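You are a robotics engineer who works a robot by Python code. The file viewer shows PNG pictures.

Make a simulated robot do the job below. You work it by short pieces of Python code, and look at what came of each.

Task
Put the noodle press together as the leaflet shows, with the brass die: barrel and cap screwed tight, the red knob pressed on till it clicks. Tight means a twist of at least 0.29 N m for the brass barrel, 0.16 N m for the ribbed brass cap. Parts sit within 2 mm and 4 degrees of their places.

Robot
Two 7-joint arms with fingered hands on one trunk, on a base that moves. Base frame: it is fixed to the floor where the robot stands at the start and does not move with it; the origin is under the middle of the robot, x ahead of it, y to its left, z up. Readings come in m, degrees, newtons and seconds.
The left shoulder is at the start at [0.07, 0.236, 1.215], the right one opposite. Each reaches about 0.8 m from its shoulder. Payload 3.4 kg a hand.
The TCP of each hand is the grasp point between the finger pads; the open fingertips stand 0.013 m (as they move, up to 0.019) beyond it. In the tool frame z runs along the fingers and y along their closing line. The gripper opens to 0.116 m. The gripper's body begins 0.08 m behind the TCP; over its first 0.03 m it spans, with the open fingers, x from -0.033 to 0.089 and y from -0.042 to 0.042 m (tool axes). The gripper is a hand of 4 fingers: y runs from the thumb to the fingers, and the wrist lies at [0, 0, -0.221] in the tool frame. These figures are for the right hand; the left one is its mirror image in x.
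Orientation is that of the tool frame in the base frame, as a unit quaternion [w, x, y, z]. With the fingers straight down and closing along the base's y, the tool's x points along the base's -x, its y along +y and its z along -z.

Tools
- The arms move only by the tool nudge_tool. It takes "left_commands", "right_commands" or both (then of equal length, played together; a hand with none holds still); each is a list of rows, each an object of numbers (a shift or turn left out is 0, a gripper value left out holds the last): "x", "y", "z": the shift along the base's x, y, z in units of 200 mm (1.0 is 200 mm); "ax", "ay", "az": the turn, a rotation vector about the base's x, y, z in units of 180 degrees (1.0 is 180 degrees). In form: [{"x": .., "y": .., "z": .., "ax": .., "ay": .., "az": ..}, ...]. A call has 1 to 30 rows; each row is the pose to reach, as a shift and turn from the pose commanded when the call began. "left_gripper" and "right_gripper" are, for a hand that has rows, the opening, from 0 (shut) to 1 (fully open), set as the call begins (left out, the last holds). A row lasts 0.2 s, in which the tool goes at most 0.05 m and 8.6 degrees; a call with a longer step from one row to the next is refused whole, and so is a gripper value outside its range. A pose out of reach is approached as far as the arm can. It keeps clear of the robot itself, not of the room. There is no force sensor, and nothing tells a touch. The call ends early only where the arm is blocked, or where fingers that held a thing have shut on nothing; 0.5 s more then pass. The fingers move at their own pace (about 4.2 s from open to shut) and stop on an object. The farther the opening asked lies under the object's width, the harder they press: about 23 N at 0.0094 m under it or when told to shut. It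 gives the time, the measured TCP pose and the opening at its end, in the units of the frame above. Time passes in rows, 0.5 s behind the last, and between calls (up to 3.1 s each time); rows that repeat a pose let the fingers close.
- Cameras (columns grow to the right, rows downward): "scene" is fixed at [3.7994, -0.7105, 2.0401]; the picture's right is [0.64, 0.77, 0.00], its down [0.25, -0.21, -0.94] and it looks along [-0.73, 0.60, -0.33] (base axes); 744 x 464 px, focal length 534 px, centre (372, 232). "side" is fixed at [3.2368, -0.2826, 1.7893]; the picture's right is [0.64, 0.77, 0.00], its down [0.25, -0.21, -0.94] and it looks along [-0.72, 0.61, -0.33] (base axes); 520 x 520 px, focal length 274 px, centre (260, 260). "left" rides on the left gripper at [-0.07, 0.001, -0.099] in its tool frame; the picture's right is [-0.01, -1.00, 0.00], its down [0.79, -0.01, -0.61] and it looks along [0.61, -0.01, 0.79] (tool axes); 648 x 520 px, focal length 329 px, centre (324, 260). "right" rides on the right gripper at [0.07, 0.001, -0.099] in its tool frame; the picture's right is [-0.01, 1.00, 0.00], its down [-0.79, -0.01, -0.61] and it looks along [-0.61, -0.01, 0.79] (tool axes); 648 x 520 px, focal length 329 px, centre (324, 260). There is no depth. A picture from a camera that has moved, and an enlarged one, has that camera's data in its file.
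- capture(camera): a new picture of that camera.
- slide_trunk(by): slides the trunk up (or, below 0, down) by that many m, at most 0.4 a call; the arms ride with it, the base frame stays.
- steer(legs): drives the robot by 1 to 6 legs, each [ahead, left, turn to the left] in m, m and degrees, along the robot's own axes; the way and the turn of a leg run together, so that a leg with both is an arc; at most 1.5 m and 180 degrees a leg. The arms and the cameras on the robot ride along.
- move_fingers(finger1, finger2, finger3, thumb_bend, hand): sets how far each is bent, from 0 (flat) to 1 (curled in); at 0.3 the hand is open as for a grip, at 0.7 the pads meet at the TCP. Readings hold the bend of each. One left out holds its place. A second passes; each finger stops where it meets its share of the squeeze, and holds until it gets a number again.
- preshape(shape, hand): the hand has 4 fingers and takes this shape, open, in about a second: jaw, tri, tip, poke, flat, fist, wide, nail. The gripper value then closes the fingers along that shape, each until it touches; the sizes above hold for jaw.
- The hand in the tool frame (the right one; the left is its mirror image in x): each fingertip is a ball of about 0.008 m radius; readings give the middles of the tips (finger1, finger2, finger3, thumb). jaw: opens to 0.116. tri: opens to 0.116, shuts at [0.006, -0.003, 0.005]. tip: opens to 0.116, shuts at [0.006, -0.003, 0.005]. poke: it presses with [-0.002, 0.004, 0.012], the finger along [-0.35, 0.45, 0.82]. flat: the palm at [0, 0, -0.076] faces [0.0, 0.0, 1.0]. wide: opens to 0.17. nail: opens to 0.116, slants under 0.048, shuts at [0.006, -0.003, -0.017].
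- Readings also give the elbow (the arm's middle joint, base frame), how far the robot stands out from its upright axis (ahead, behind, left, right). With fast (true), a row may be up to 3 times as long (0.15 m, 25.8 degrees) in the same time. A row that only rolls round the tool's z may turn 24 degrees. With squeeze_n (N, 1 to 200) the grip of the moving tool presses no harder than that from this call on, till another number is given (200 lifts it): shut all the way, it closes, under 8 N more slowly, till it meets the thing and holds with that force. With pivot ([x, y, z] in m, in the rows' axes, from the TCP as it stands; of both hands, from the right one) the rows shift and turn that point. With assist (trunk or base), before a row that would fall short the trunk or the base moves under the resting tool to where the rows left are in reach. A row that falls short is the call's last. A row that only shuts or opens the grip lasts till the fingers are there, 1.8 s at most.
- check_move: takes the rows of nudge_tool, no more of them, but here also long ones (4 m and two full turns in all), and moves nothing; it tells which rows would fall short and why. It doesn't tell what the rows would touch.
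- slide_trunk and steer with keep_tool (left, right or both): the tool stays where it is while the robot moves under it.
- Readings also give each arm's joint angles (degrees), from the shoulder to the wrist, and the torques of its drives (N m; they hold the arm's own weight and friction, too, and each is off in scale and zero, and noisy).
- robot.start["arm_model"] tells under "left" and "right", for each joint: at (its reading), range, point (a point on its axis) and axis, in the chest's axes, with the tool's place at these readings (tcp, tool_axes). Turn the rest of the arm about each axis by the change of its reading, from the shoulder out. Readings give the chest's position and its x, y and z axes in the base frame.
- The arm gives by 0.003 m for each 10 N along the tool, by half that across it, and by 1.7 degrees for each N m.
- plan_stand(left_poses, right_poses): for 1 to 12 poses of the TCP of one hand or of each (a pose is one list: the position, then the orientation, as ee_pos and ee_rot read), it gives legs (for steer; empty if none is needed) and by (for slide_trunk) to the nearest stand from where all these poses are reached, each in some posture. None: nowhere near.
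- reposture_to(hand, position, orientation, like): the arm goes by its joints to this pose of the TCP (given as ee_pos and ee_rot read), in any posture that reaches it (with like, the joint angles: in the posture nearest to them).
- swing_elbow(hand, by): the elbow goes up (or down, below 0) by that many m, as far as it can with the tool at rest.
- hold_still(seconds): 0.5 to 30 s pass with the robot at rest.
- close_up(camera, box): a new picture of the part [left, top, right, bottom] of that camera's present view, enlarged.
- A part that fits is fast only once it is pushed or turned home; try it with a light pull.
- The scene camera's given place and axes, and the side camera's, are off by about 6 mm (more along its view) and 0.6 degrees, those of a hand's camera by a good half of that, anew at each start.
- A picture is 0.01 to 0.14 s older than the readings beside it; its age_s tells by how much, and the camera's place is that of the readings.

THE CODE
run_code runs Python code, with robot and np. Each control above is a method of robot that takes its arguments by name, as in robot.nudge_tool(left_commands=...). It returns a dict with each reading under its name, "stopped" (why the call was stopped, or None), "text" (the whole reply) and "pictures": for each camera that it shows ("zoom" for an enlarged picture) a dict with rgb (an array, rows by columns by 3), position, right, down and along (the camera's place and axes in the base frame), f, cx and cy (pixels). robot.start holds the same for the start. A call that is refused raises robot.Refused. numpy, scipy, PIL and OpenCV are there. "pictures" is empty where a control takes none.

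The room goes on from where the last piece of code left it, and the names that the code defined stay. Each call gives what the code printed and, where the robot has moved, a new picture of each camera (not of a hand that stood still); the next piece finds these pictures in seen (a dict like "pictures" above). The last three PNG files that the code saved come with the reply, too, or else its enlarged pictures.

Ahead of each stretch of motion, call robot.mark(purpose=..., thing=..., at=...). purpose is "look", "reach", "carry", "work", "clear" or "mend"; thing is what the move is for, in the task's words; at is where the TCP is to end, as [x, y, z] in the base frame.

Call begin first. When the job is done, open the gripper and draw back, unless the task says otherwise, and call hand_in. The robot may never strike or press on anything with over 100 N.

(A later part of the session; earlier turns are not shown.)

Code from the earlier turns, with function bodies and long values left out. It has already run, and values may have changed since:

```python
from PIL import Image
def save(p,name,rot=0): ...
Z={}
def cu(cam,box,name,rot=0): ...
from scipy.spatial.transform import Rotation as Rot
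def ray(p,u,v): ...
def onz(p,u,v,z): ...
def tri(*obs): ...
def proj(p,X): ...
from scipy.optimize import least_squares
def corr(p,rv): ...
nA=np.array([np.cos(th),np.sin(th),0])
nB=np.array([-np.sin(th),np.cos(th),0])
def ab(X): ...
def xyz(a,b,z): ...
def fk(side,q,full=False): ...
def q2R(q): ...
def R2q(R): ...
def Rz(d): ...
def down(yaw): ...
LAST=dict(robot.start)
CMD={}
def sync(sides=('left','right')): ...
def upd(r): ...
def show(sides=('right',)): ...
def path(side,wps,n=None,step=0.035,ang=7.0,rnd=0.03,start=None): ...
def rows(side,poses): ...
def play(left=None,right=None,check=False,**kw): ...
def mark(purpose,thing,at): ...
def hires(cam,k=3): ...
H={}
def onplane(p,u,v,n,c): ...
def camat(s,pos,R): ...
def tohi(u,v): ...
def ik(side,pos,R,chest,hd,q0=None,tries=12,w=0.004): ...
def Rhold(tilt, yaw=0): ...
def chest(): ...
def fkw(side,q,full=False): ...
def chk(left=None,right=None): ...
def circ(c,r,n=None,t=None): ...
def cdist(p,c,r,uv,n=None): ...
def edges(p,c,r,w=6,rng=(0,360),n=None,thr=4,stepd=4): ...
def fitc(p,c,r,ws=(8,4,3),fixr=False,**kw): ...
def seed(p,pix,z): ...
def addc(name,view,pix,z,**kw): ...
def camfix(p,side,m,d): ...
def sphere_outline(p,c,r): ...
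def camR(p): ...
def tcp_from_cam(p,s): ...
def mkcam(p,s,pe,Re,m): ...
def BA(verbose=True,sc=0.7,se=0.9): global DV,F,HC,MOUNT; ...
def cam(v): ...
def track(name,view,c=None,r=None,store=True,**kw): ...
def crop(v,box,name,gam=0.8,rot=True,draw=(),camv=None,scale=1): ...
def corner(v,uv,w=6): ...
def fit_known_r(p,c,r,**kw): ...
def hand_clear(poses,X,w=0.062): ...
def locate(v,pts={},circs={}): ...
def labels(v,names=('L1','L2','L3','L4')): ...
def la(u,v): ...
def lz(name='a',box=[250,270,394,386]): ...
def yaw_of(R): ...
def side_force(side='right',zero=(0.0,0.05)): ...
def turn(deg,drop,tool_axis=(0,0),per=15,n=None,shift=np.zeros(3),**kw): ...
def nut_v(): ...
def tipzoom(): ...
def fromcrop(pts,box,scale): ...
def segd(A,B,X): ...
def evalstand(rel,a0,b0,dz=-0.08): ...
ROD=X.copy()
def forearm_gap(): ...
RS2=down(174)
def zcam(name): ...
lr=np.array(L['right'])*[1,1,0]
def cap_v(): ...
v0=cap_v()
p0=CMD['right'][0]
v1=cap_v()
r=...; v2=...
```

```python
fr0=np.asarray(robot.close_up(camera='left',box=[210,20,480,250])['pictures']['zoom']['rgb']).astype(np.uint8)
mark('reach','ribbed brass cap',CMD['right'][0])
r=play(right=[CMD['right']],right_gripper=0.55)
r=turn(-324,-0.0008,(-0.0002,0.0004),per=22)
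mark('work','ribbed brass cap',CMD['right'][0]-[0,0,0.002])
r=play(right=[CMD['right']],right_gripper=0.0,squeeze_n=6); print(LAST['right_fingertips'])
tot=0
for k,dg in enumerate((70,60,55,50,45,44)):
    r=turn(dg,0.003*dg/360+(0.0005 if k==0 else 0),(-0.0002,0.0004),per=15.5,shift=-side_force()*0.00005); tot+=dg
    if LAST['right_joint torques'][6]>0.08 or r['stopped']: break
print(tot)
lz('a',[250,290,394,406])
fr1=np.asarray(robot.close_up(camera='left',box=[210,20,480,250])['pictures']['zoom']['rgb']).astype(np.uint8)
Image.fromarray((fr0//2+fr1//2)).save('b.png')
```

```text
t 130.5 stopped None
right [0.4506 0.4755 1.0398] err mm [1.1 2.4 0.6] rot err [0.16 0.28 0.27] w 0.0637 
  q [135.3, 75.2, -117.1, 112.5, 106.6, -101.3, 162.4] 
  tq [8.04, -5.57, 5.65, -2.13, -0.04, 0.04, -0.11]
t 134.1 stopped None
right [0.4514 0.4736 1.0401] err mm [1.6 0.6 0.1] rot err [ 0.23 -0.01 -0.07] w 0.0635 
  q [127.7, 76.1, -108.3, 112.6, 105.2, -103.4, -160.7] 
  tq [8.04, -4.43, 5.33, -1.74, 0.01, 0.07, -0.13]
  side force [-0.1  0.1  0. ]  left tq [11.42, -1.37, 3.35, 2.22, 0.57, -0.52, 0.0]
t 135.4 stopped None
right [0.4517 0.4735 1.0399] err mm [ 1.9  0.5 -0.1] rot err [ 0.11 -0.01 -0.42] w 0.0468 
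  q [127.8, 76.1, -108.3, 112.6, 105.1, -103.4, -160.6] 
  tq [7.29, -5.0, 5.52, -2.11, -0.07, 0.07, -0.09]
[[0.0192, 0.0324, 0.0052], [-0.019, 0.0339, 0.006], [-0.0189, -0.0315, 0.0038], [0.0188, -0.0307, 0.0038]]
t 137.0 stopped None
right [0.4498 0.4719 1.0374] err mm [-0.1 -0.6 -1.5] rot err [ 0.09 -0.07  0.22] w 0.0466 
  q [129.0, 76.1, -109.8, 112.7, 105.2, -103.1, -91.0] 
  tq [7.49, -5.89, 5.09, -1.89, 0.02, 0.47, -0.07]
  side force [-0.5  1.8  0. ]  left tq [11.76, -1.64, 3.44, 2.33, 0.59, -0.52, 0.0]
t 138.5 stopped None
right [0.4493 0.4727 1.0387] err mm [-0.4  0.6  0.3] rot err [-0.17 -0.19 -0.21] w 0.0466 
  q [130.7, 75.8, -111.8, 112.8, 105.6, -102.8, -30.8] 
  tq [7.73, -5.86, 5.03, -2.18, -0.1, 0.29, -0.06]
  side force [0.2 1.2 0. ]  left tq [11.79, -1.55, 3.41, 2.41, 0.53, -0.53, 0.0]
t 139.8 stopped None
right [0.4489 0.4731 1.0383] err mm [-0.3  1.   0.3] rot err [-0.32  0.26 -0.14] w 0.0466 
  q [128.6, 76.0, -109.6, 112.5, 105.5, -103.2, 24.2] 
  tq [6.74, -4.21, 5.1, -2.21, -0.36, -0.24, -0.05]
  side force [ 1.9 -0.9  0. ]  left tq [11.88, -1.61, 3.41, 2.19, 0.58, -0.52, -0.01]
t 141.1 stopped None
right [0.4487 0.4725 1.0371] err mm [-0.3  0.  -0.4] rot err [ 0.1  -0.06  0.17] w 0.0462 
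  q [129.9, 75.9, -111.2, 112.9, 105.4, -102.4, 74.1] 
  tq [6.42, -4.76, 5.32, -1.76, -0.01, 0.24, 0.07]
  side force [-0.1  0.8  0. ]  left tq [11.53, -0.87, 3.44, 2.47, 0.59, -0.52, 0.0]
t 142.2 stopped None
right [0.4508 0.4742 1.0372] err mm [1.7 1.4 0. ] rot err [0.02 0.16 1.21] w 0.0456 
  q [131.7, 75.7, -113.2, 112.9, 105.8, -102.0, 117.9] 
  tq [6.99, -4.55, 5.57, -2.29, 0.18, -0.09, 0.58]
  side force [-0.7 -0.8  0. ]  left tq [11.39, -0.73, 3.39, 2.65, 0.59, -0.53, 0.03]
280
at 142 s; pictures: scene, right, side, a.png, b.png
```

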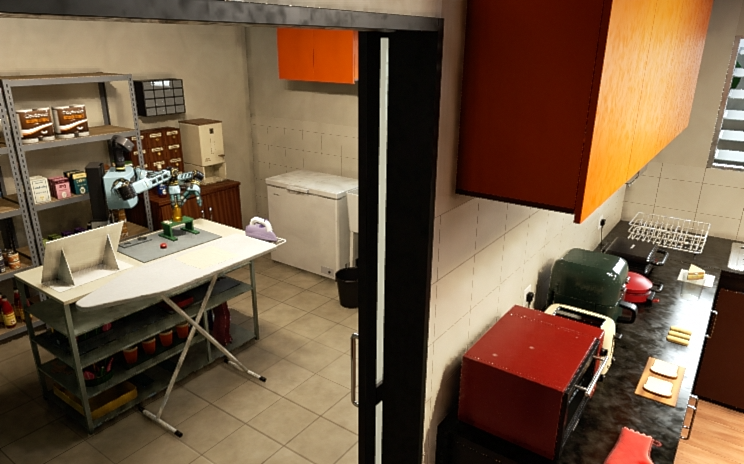

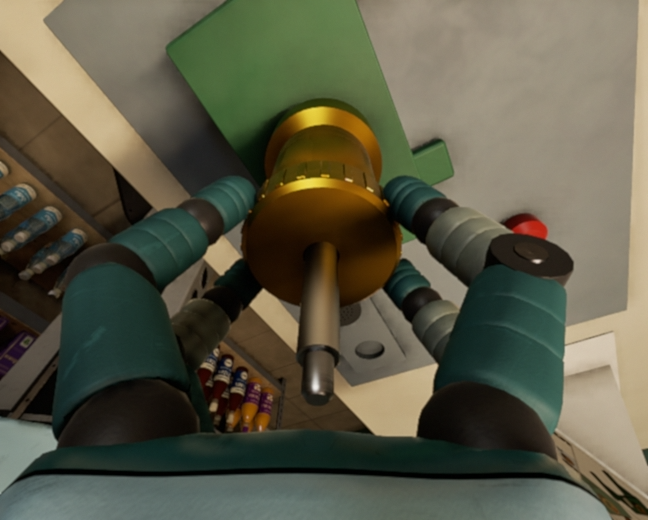

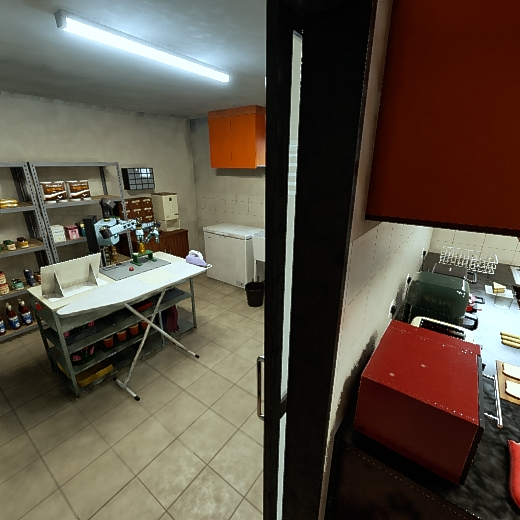

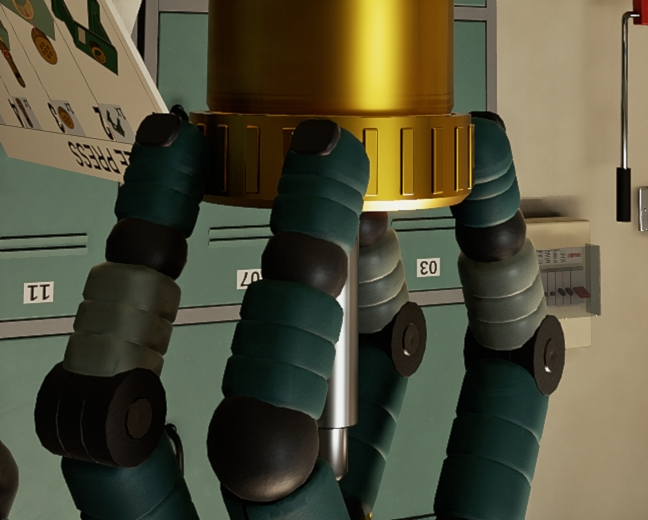

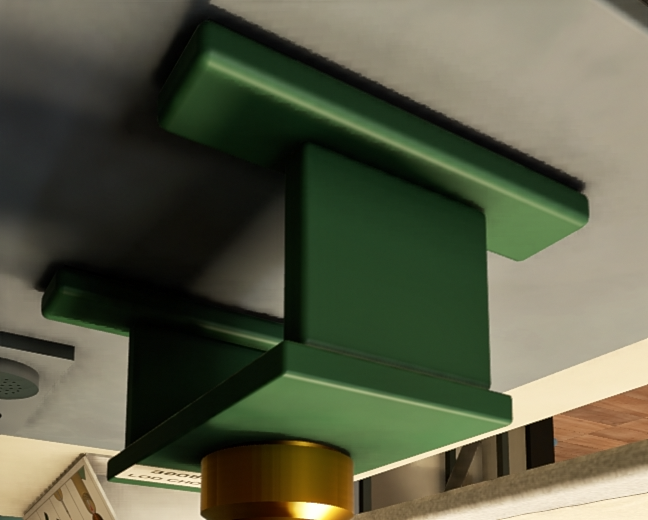

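```python
KN=F['knobtop'][:3].copy(); p0,RK=CMD['right']; print(yaw_of(RK))
gK=np.r_[KN[:2],0.848]-[0.0008,0.001,0]
pr_=path('right',[(np.r_[p0[:2],1.135],RK),(np.r_[0.55*p0[:2]+0.45*gK[:2],1.135],RK),(np.r_[gK[:2],1.02],RK),(np.r_[gK[:2],0.895],RK)],rnd=0.03,step=0.035)
rodp=np.array([np.r_[ROD[:2],z] for z in np.linspace(1.04,1.097,6)])
c=chk(right=pr_+[(gK+[0,0,0.02],RK),(gK,RK)]); print(len(pr_),c); print(np.array([ab(x[0]) for x in pr_[:9]]))
if c.startswith('every'):
    mark('clear','ribbed brass cap',np.r_[p0[:2],1.13])
    r=play(right=[CMD['right']],right_gripper=0.55)
    mark('reach','red knob',gK)
    r=play(right=pr_); forearm_gap()
    H['r25']=hires('right'); lz('a',[250,290,394,406])
```

```text
-106.00000000000003
16 right hand would fall short: row 7, 8, 9, 10, 11, 12, 13, 14, 15, 16, 17, 18 (row 7: joint 1, 6 at its end (1 is at the shoulder); short by 0.023 m and 0.0 degrees; another posture of the arm reaches the last pose; with assist the robot looks for a place from which the rows are in reach)
[[0.542  0.3625 1.0527]
 [0.542  0.3625 1.0822]
 [0.5425 0.3618 1.116 ]
 [0.5515 0.3478 1.134 ]
 [0.5698 0.3197 1.135 ]
 [0.5885 0.2907 1.1347]
 [0.6055 0.2645 1.1256]
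 [0.6199 0.2423 1.104 ]
 [0.634  0.2204 1.0812]]
at 142 s; pictures: scene, side
```

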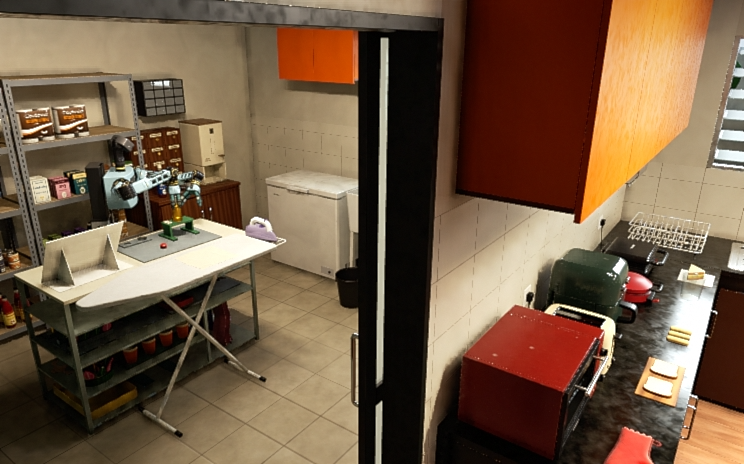

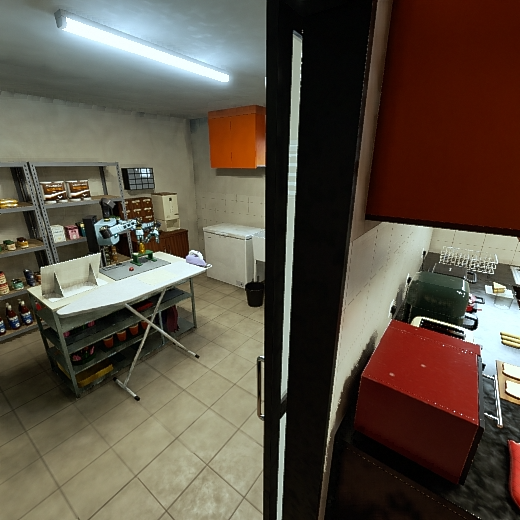

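```python
top=np.r_[p0[:2],1.124]; pre=np.r_[gK[:2],0.895]
cands={'A':[xyz(0.63,0.335,1.12),xyz(0.70,0.26,0.96)],'B':[xyz(0.63,0.345,1.12),xyz(0.70,0.30,0.93),xyz(0.70,0.21,0.90)],'C':[xyz(0.62,0.33,1.12),xyz(0.66,0.26,1.0)],'D':[xyz(0.64,0.34,1.12),xyz(0.745,0.23,0.95)]}
for k,v in cands.items():
    a=path('right',[(top,RK)]+[(x,RK) for x in v]+[(pre,RK)],rnd=0.03,step=0.035)
    back=[(x,RK) for x in [gK,pre]+v[::-1]+[top,top-[0,0,0.035]]]
    print(k,len(a),chk(right=a+back))
```

```text
A 16 every row is in reach
B 17 every row is in reach
C 15 every row is in reach
D 17 every row is in reach
at 142 s; pictures: scene, side
```

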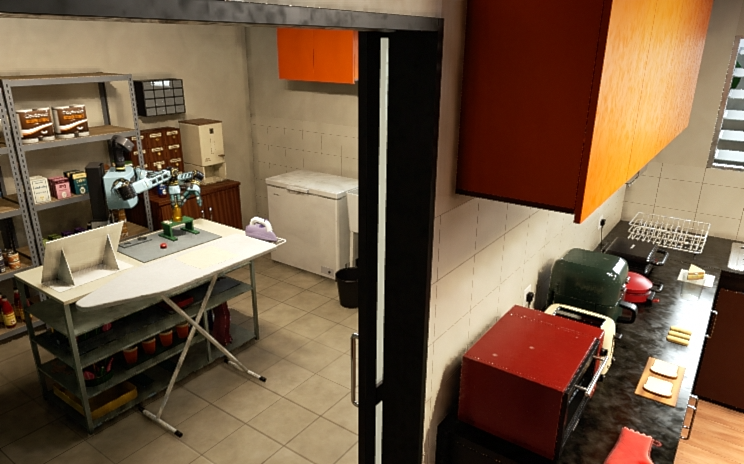

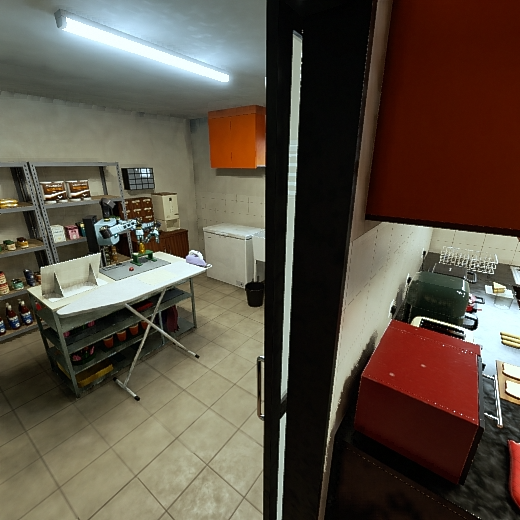

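```python
top=np.r_[p0[:2],1.128]; VIA=[xyz(0.63,0.337,1.124),xyz(0.69,0.26,0.975)]
pr_=path('right',[(top,RK)]+[(x,RK) for x in VIA]+[(pre,RK)],rnd=0.025,step=0.03)
c=chk(right=pr_+[(x,RK) for x in [gK,pre]+VIA[::-1]+[top,top-[0,0,0.035]]]); print(len(pr_),c); print(np.array([ab(x[0]) for x in pr_[:9]]))
if c.startswith('every'):
    mark('clear','ribbed brass cap',top)
    r=play(right=[CMD['right']],right_gripper=0.52)
    mark('reach','red knob',gK)
    r=play(right=pr_); forearm_gap()
    H['r25']=hires('right'); lz('a',[250,290,394,406])
```

```text
18 every row is in reach
[[0.542  0.3625 1.0504]
 [0.542  0.3625 1.0754]
 [0.5422 0.3624 1.1047]
 [0.5505 0.36   1.1252]
 [0.5764 0.3525 1.1264]
 [0.6046 0.3443 1.1251]
 [0.6287 0.3351 1.1186]
 [0.6409 0.323  1.0969]
 [0.6508 0.3103 1.0722]]
t 143.3 stopped None
right [0.4506 0.4739 1.0372] err mm [1.5 1.1 0. ] rot err [0.11 0.23 0.15] w 0.0603 
  q [131.7, 75.7, -113.2, 112.9, 105.8, -102.0, 119.0] 
  tq [7.29, -5.88, 5.46, -2.21, 0.02, 0.03, -0.08]
t 147.4 stopped None
right [0.6187 0.3049 0.8939] err mm [-1.5 -0.5 -1.1] rot err [0.11 0.23 0.15] w 0.0603 
  q [123.8, 110.4, -116.8, 101.9, 80.2, -97.3, 75.7] 
  tq [2.39, -6.28, 5.88, 0.5, -0.04, 0.02, -0.09]
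elbow [ 0.4431 -0.0402  1.0847] wrist [0.6714 0.1608 1.1149] forearm axis to press 0.228
at 147 s; pictures: scene, right, side, a.png
```

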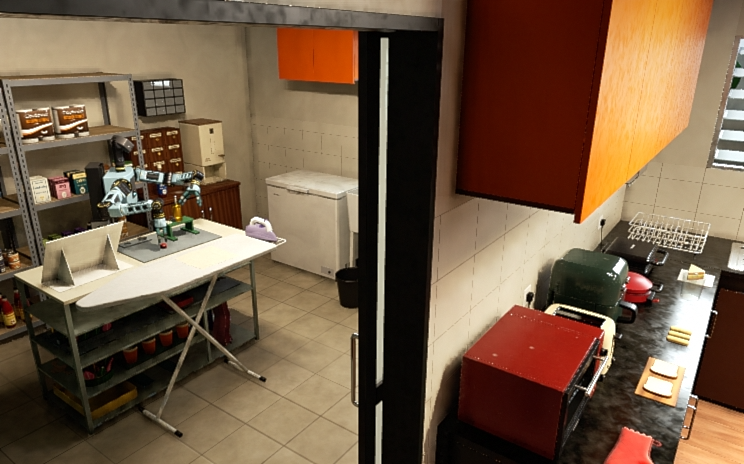

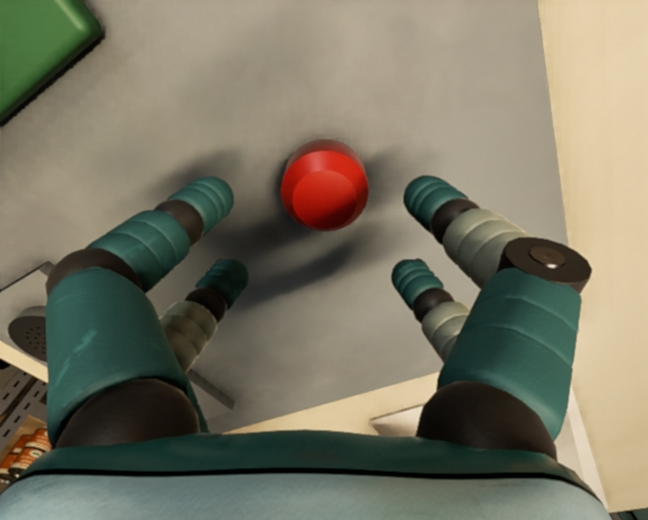

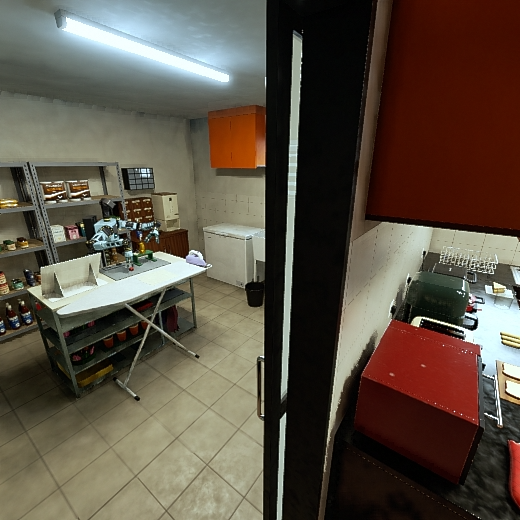

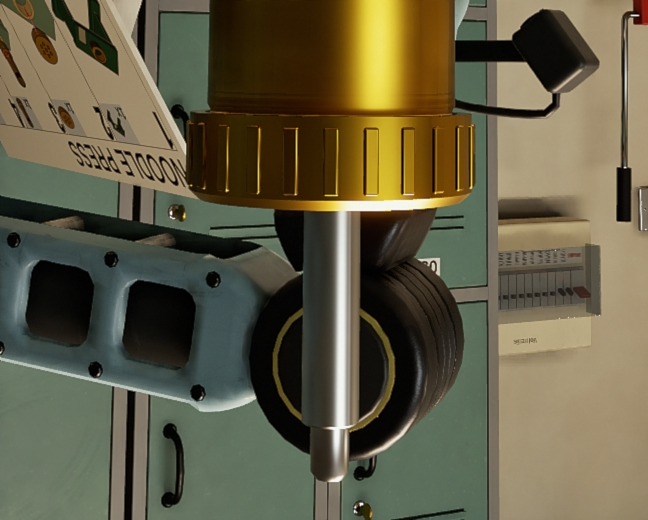

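```python
c1,rk,_=track('knobtop','r25',store=False,ws=(8,4,3),thr=1.0); p=cam('r25'); pe,Re=p['tcp']; print(Re.inv().apply(c1-pe))
g=CMD['right'][0]+np.r_[(c1-pe)[:2],0.8472-pe[2]]; print(ab(g))
if np.linalg.norm((c1-KN)[:2])<0.003:
    r=play(right=path('right',[(g,RK)],n=5),right_gripper=0.36)
    r=play(right=[CMD['right']],right_gripper=0.0,squeeze_n=16); print(LAST['right_fingertips'])
    H['r26']=hires('right'); p=cam('r26'); pe,Re=p['tcp']
    ck,st=fit_known_r(p,c1,rk,ws=(10,4,3),thr=1.0); print('knob top in tool',Re.inv().apply(ck-pe),st)
    cu('scene',[135,215,195,265],'s')
```

```text
knobtop r25 [0.6735 0.162  0.8583] 0.01497 (90, 90, 0.2)
[0.0018 0.0022 0.0355]
[0.6748 0.1622 0.8483]
t 148.9 stopped None
right [0.6232 0.3079 0.848 ] err mm [ 0.6  1.3 -0.3] rot err [0.02 0.16 0.06] w 0.0421 
  q [120.6, 108.8, -122.9, 99.0, 80.2, -87.9, 75.3] 
  tq [2.7, -6.21, 5.83, 0.13, 0.01, 0.11, -0.11]
t 150.8 stopped None
right [0.6232 0.3078 0.8479] err mm [ 0.6  1.2 -0.4] rot err [0.02 0.16 0.06] w 0.0231 
  q [120.6, 108.9, -122.9, 99.1, 80.2, -87.8, 75.3] 
  tq [3.22, -6.52, 6.14, 0.04, 0.02, 0.06, -0.08]
[[0.0183, 0.017, 0.0028], [-0.019, 0.0198, 0.0043], [-0.0191, -0.0182, 0.0031], [0.0189, -0.0149, 0.0028]]
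knob top in tool [ 0.0003 -0.0006 -0.014 ] (17, 45, 0.62)
at 151 s; pictures: scene, right, side, s.png
```

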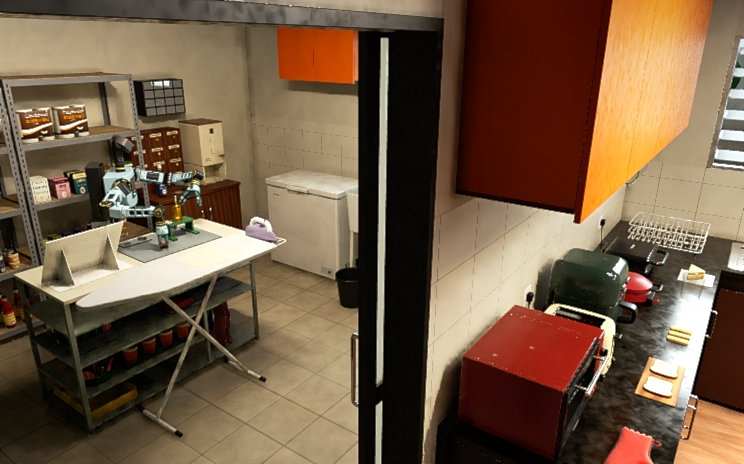

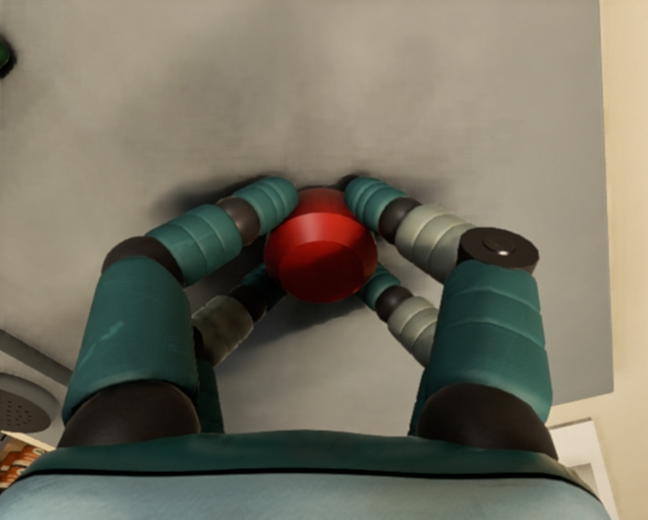

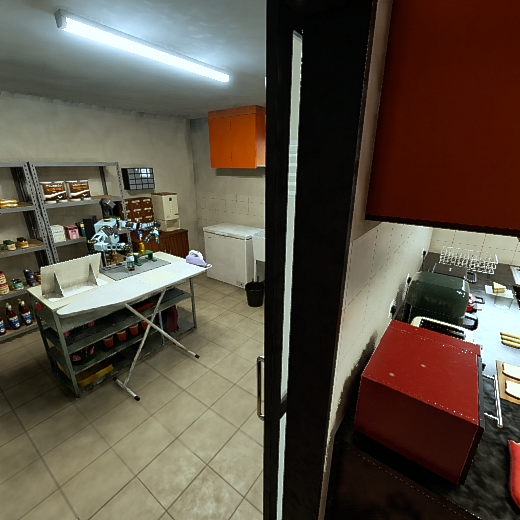

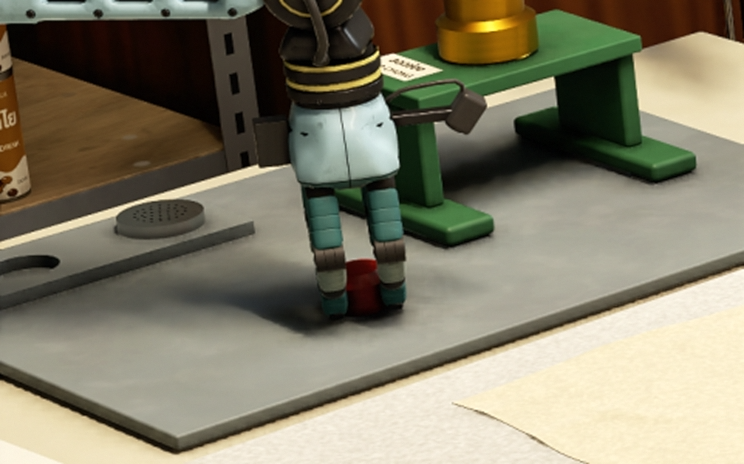

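```python
kt=np.array([-0.0015,0.0008,0]); p0=CMD['right'][0]
hov=np.r_[ROD[:2],1.121]-RK.apply(kt)-[0.0005,0.0008,0]
pr_=path('right',[(p0+[0,0,0.05],RK),(xyz(0.69,0.26,0.975),RK),(xyz(0.63,0.34,1.128),RK),(np.r_[hov[:2],1.132],RK),(hov,RK)],rnd=0.025,step=0.03)
c=chk(right=pr_+[(hov-[0,0,0.03],RK)]); print(len(pr_),c); print(np.array([ab(x[0]) for x in pr_[-6:]]))
if c.startswith('every'):
    mark('carry','red knob',np.r_[hov[:2],1.105])
    r=play(right=pr_); print(LAST['right_fingertips'])
    H['r27']=hires('right'); crop('r27',[700,200,1220,960],'b',gam=0.7)
    lz('a',[270,360,378,446]); cu('scene',[150,175,210,225],'s')
```

```text
17 every row is in reach
[[0.6379 0.3294 1.1076]
 [0.6231 0.3409 1.126 ]
 [0.5965 0.3492 1.1295]
 [0.5681 0.3569 1.1307]
 [0.5475 0.3626 1.1279]
 [0.5416 0.3642 1.121 ]]
t 154.7 stopped None
right [0.4498 0.4748 1.1204] err mm [ 1.5  0.5 -0.6] rot err [0.02 0.16 0.31] w 0.0223 
  q [136.7, 69.0, -107.2, 103.2, 112.5, -112.0, 118.2] 
  tq [7.85, -5.4, 5.63, -2.0, 0.09, 0.09, -0.08]
[[0.0189, 0.0155, 0.0031], [-0.0186, 0.0192, 0.0042], [-0.0191, -0.0182, 0.0031], [0.0194, -0.0137, 0.0027]]
at 155 s; pictures: scene, right, side, b.png, a.png, s.png
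```

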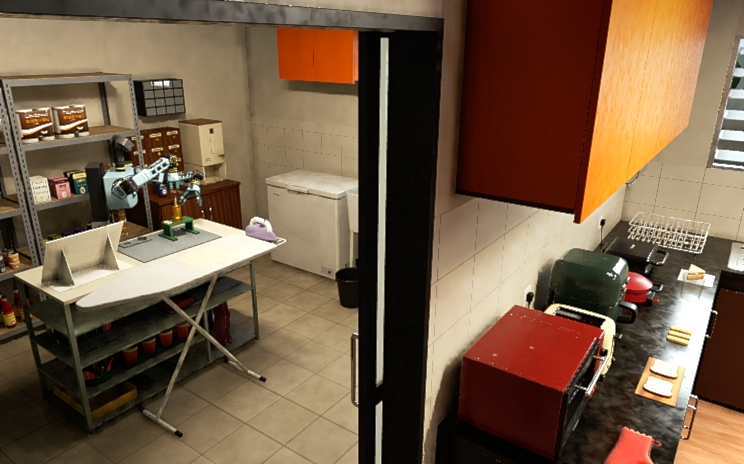

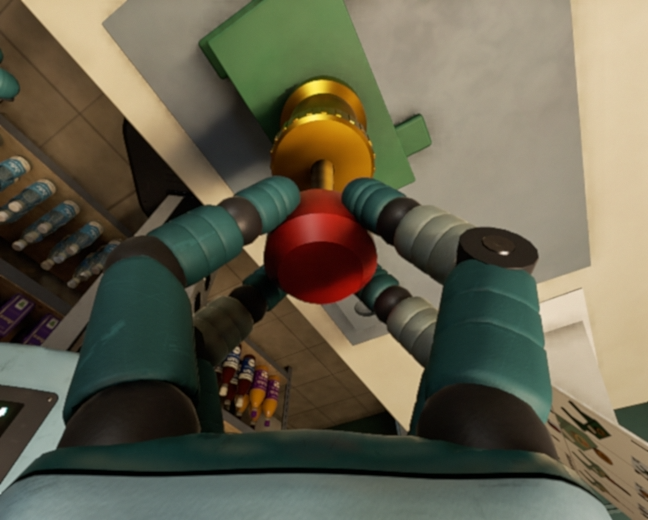

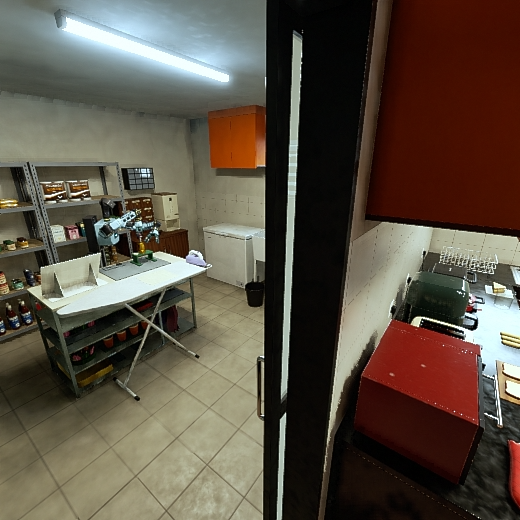

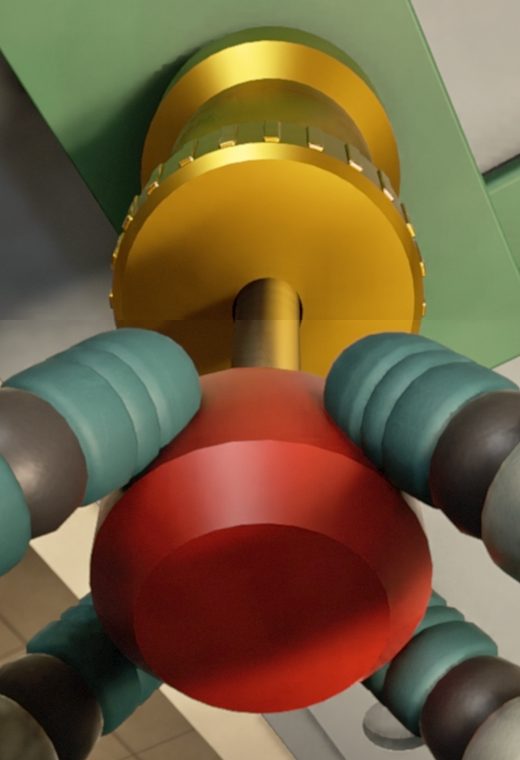

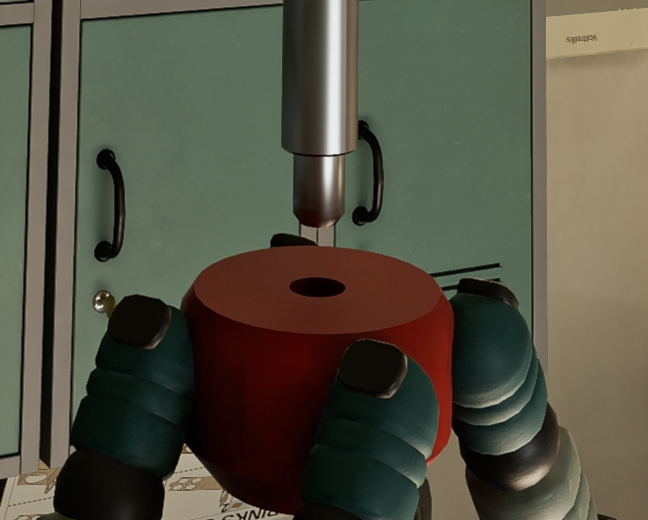

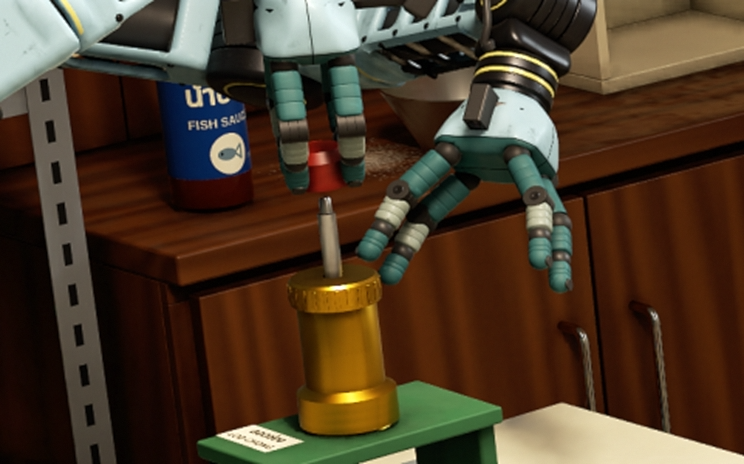

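```python
p=cam('r27'); pe,Re=p['tcp']
c,rr=seed(p,np.array([(134,610),(262,524),(390,610),(330,695),(190,690)])+[700,200],pe[2]+0.0108); ck,rr,_,st=fitc(p,c,rr,ws=(3,2),thr=0.6); print('knob top',ab(ck),rr,st,Re.inv().apply(ck-pe))
c,rr=seed(p,np.array([(91,570),(262,440),(432,570),(150,478),(375,478)])+[700,200],pe[2]+0.003); ck2,rr,_,st=fitc(p,c,rr,ws=(3,2),rng=(-40,160),thr=0.6); print('knob shoulder',ab(ck2),rr,st,Re.inv().apply(ck2-pe))
c,rr=seed(p,np.array([(123,300),(268,159),(414,300),(165,200),(372,200)])+[700,200],1.040); cc,rr,_,st=fitc(p,c,rr,ws=(3,2),rng=(-30,150),thr=0.6); print('cap',ab(cc),rr,st,Re.inv().apply(cc-pe))
xr=Re.apply([1,0,0]); rd=onplane(p,700+266,200+360,xr,cc@xr); print('rod',ab(rd),Re.inv().apply(rd-pe))
rr_=np.array(p['right'])*[1,1,0]; print('knob-rod along right',(ck2-rd)@rr_,(ck2-cc)@rr_,ab(rr_))
Image.fromarray(np.asarray(Z['s']['rgb']).astype(np.uint8)[130:300,270:390]).resize((480,680),Image.BICUBIC).save('s.png')
```

```text
knob top [0.5418 0.3607 1.1311] 0.015000099350413564 (57, 72, 0.66) [-0.004   0.001  -0.0108]
knob shoulder [0.5411 0.3601 1.1233] 0.021897508469272457 (44, 50, 0.54) [-0.0049  0.0007 -0.003 ]
cap [0.5426 0.3629 1.04  ] 0.02810376214378304 (45, 45, 0.32) [-0.0018  0.0009  0.0803]
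rod [0.5425 0.3629 1.0613] [-0.0018  0.0007  0.059 ]
knob-rod along right 0.00012759298063194283 2.7079032413165194e-06 [ 0.8759 -0.4825 -0.    ]
at 155 s; pictures: s.png
```

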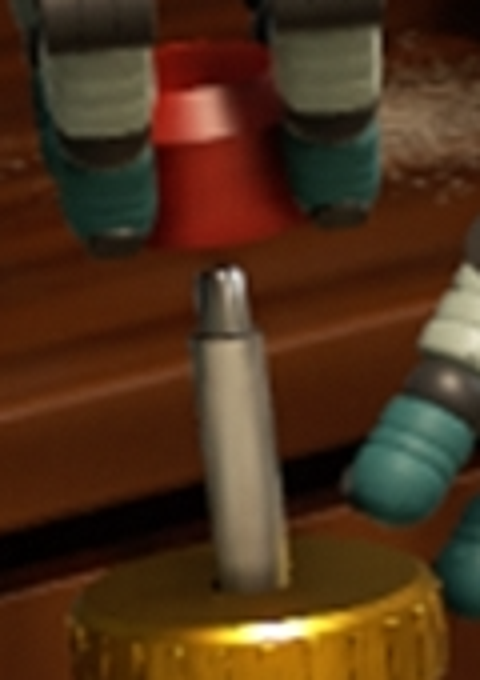

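```python
L=zcam('a'); L.pop('sm',None)
hn=np.array(L['along'])*[1,1,0]; hn/=np.linalg.norm(hn)
cb=onplane(L,317.5,287,hn,ROD@hn); tipL=onplane(L,318.5,221,hn,ROD@hn); print('hole',ab(cb),'tip',ab(tipL),'shoulder',ab(onplane(L,319,145,hn,ROD@hn)))
n0=np.array([0,0,1.])+0.035*hn; r0=0.0188; c0=cb.copy()
for w in(5,3,2):
    uv=edges(L,c0,r0,w,n=n0,thr=1.0,stepd=3)
    def un(x): return cb+x[0]/1e3*np.array(L['right'])+[0,0,x[1]/1e3],0.0188+x[2]/1e3,np.array([0,0,1.])+np.radians(x[3])*nA+np.radians(x[4])*nB
    s=least_squares(lambda x:cdist(L,un(x)[0],un(x)[1],uv,un(x)[2]),np.zeros(5),loss='cauchy',f_scale=0.5); c0,r0,n0=un(s.x)
print('bottom',ab(c0),r0,'lean a,b deg',s.x[3:],len(uv),s.fun.std().round(2),'in tool',np.degrees(Re.inv().apply(n0))[:2])
# overlay in the right camera
nk=n0/np.linalg.norm(n0); cbR=np.r_[cc[:2],0]+[0,0,1.097+(c0[2]-tipL[2])]
for dz in(0,): crop('r27',[760,520,1160,940],'b',gam=0.6,scale=1.6,camv=p,draw=[circ(cbR+nk*0.0263,0.015,nk),circ(cbR+nk*0.020,0.021,nk)])
```

```text
hole [0.543  0.3636 1.1071] tip [0.5431 0.3636 1.0974] shoulder [0.5431 0.3636 1.0861]
bottom [0.543  0.3636 1.1072] 0.018942779414627697 lean a,b deg [ 0.2313 -2.7457] 118 0.29 in tool [-2.2483  1.4132]
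at 155 s; pictures: b.png
```

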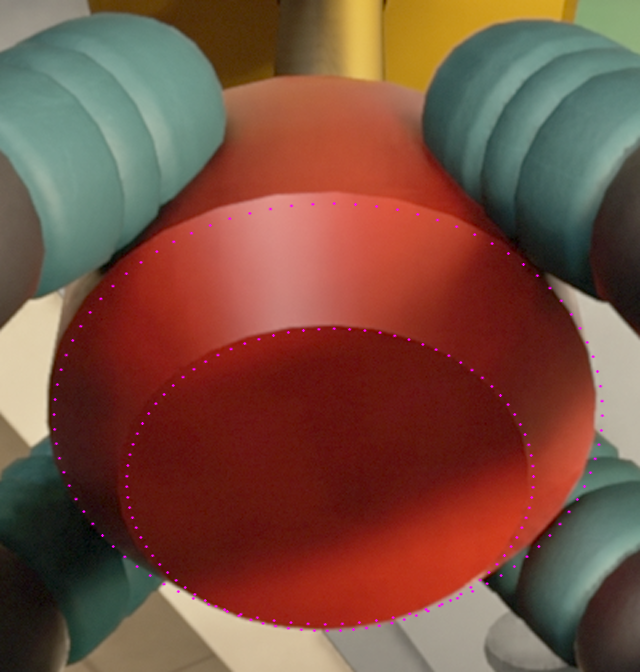

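```python
p0,R0=CMD['right']; nk=Re.apply([np.radians(-2.2),np.radians(1.0),-1]); nk/=np.linalg.norm(nk); rv=np.cross(nk,[0,0,1]); piv=p0+(cbR-pe); sh=0.00015*rr_
print(np.degrees(rv),piv-p0)
pr_=[]
for f,z in((0.5,0.002),(1,0.005),(1,0.008),(1,0.011),(1,0.014),(1,0.0175),(1,0.021)):
    Q=Rot.from_rotvec(rv*f); pr_.append((piv+Q.apply(p0-piv)+sh*f-[0,0,z],Q*R0))
c=chk(right=pr_); print(c)
tq0=np.array(LAST['right_joint torques'])
def zforce():
    q=LAST['right_joint angles']; p,R,P=fk('right',q,True); J=np.array([np.cross(a,p-o) for o,a in P]); w=1/np.array([.5,.5,.3,.4,.08,.08,1])
    return Rz(chest()[1]).apply(np.linalg.lstsq(J*w[:,None],(np.array(LAST['right_joint torques'])-tq0)*w,rcond=None)[0]).round(1)
if c.startswith('every'):
    mark('work','red knob',pr_[-1][0])
    r=play(right=pr_); print(LAST['right_fingertips'],zforce())
    lz('a',[270,340,378,426])
```

```text
[-2.4666 -0.4444  0.    ] [ 0.0003 -0.0018 -0.0136]
every row is in reach
t 156.4 stopped None
right [0.4496 0.476  1.1011] err mm [1.3 1.1 1.2] rot err [ 0.18 -0.13  0.16] w 0.0224 
  q [134.5, 69.0, -108.1, 104.4, 111.3, -111.2, 118.7] 
  tq [7.23, -5.6, 4.91, -1.9, 0.08, 0.13, -0.08]
[[0.0189, 0.0155, 0.0031], [-0.019, 0.0195, 0.0024], [-0.0191, -0.0182, 0.0031], [0.0194, -0.0137, 0.0027]] [ 0.   0.1 -2.2]
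at 156 s; pictures: scene, right, side, a.png
```

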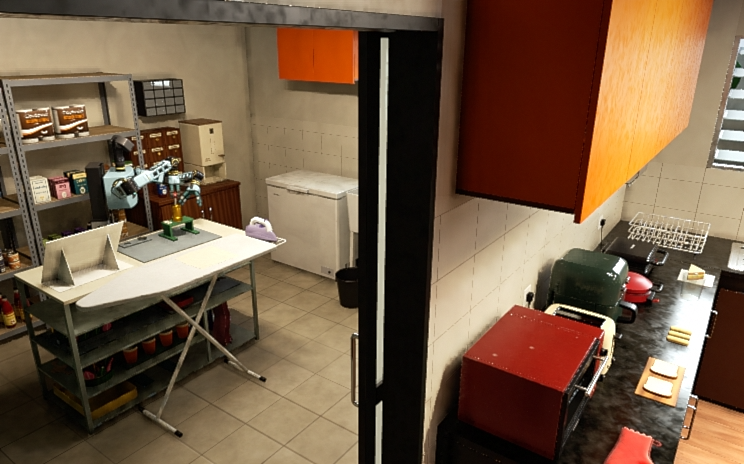

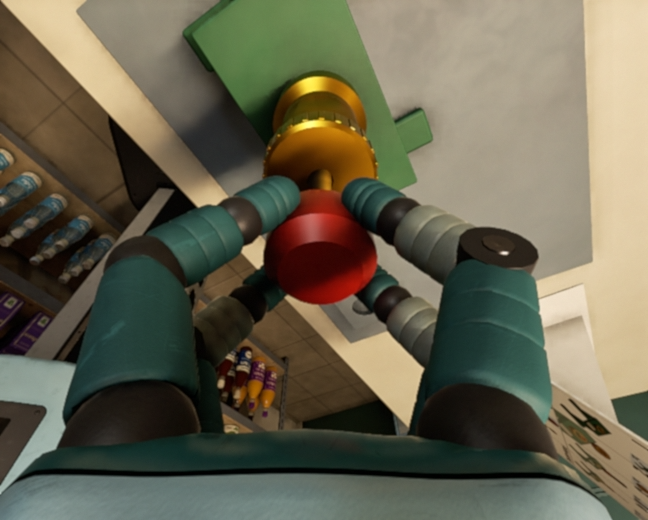

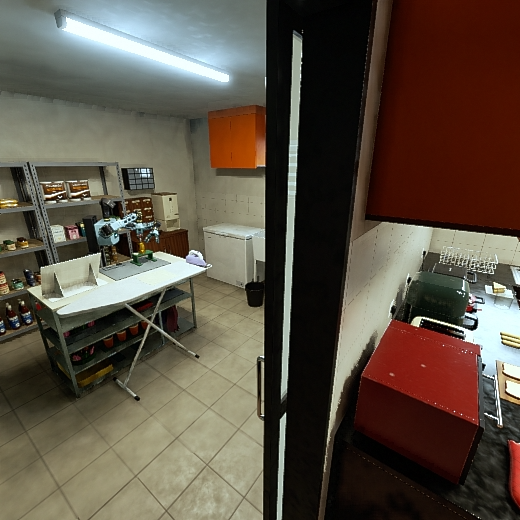

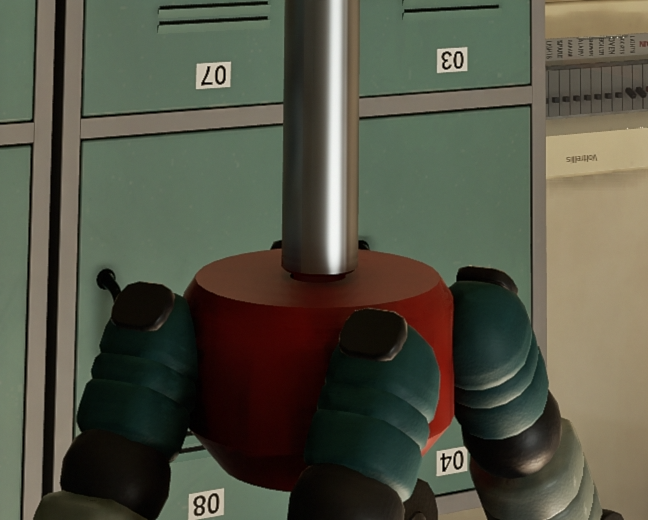

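```python
pK0,R0=CMD['right']
r=play(right=[(pK0-[0,0,z],R0) for z in(0.002,0.004,0.006,0.0075)]); print(LAST['right_fingertips'],zforce())
lz('a',[270,340,378,426])
```

```text
t 157.3 stopped None
right [0.4486 0.476  1.0978] err mm [0.3 1.1 5.4] rot err [ 0.43 -0.09  0.06] w 0.0228 
  q [134.1, 69.1, -108.1, 104.6, 110.8, -110.7, 118.7] 
  tq [2.78, -4.56, 1.48, -0.13, 0.51, 0.39, -0.11]
[[0.0189, 0.0155, 0.0031], [-0.0194, 0.0184, 0.0024], [-0.0194, -0.0172, 0.0031], [0.0194, -0.0137, 0.0027]] [ -2.1   0.4 -15.2]
at 157 s; pictures: scene, side, a.png
```

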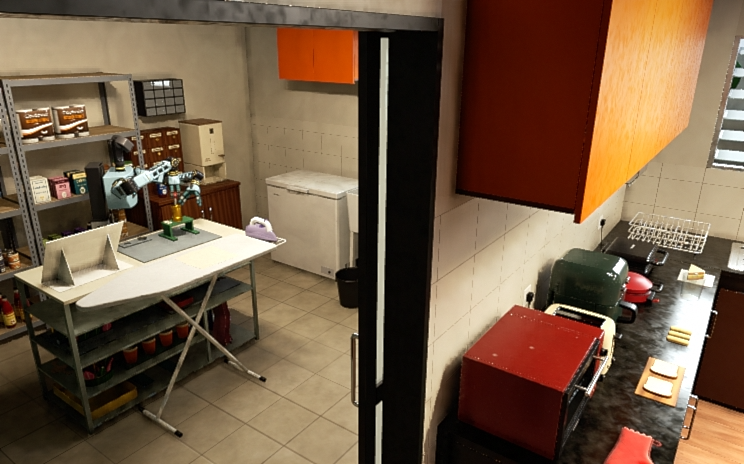

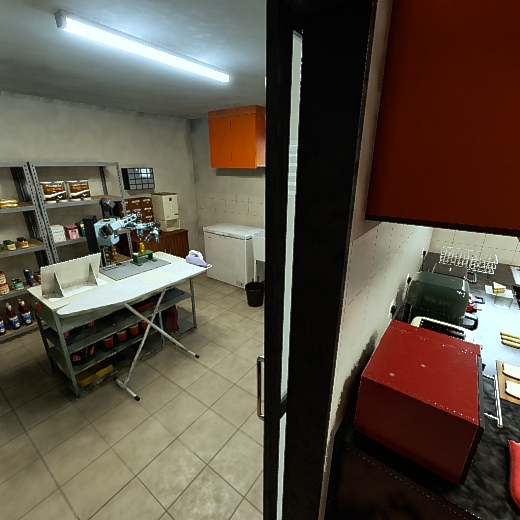

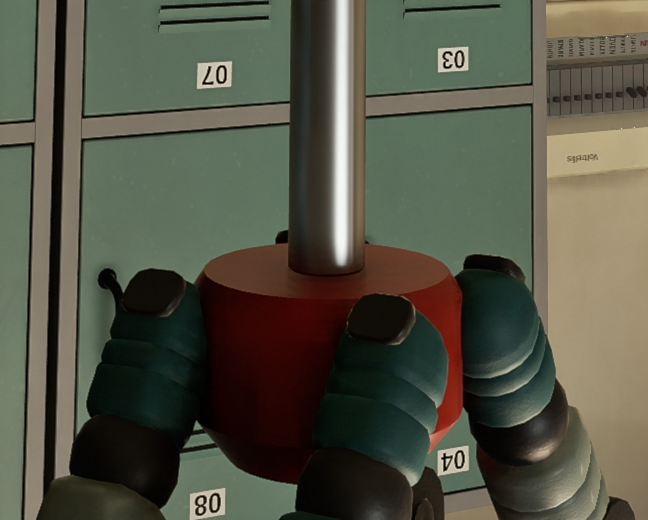

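```python
r=play(right=[(pK0-[0,0,z]-lr*0.0006*f,R0) for f,z in((0.5,0.010),(1,0.012))]); print(LAST['right_fingertips'],zforce())
lz('a',[270,340,378,426])
```

```text
t 158.0 stopped None
right [0.449  0.4752 1.0977] err mm [1.1 0.7 9.8] rot err [ 0.63 -0.36  0.07] w 0.0235 
  q [133.9, 69.6, -108.0, 105.2, 110.5, -110.4, 118.8] 
  tq [-1.43, -3.57, -2.05, 0.94, 0.91, 0.12, -0.19]
[[0.019, 0.0161, 0.0018], [-0.0194, 0.0184, 0.0024], [-0.0195, -0.0159, 0.0033], [0.0189, -0.0132, 0.0018]] [ -3.5  -1.5 -27.2]
at 158 s; pictures: scene, side, a.png
```

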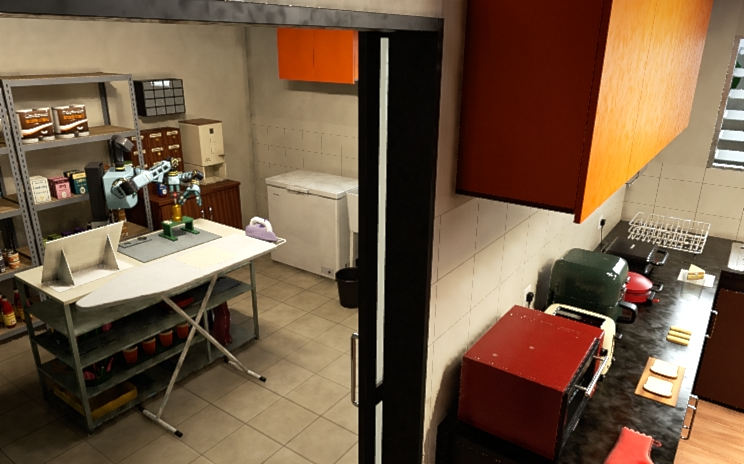

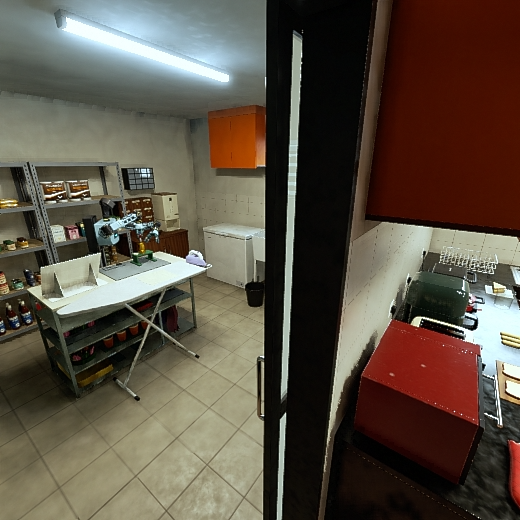

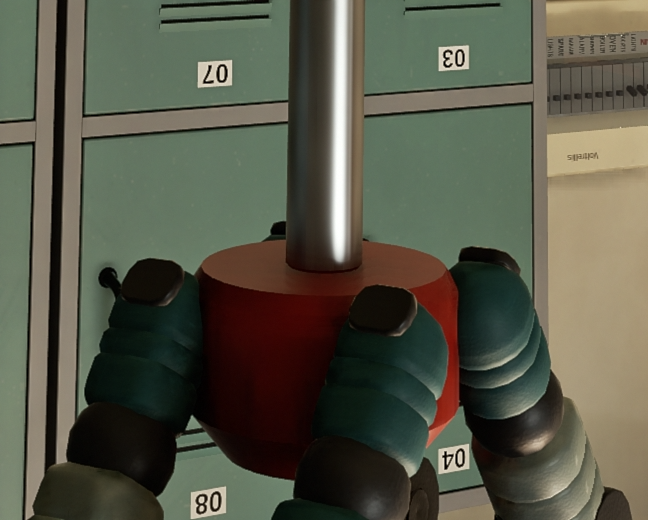

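```python
mark('work','red knob',pK0+[0,0,0.005])
r=play(right=[(pK0+[0,0,z],R0) for z in(-0.006,-0.001,0.003,0.005)]); print(LAST['right_fingertips'],zforce())
lz('a',[270,340,378,426])
```

```text
t 159.2 stopped None
right [0.4502 0.4755 1.1026] err mm [ 1.9  0.6 -2.3] rot err [0.2  0.03 0.06] w 0.0232 
  q [134.1, 69.0, -107.2, 104.2, 111.2, -111.7, 118.7] 
  tq [9.72, -6.17, 6.56, -2.74, 0.08, -0.2, -0.12]
[[0.019, 0.0161, 0.0018], [-0.0194, 0.0184, 0.0024], [-0.0191, -0.0168, 0.0033], [0.0189, -0.0132, 0.0018]] [ 0.3 -1.1  4.6]
at 159 s; pictures: scene, right, side, a.png
```

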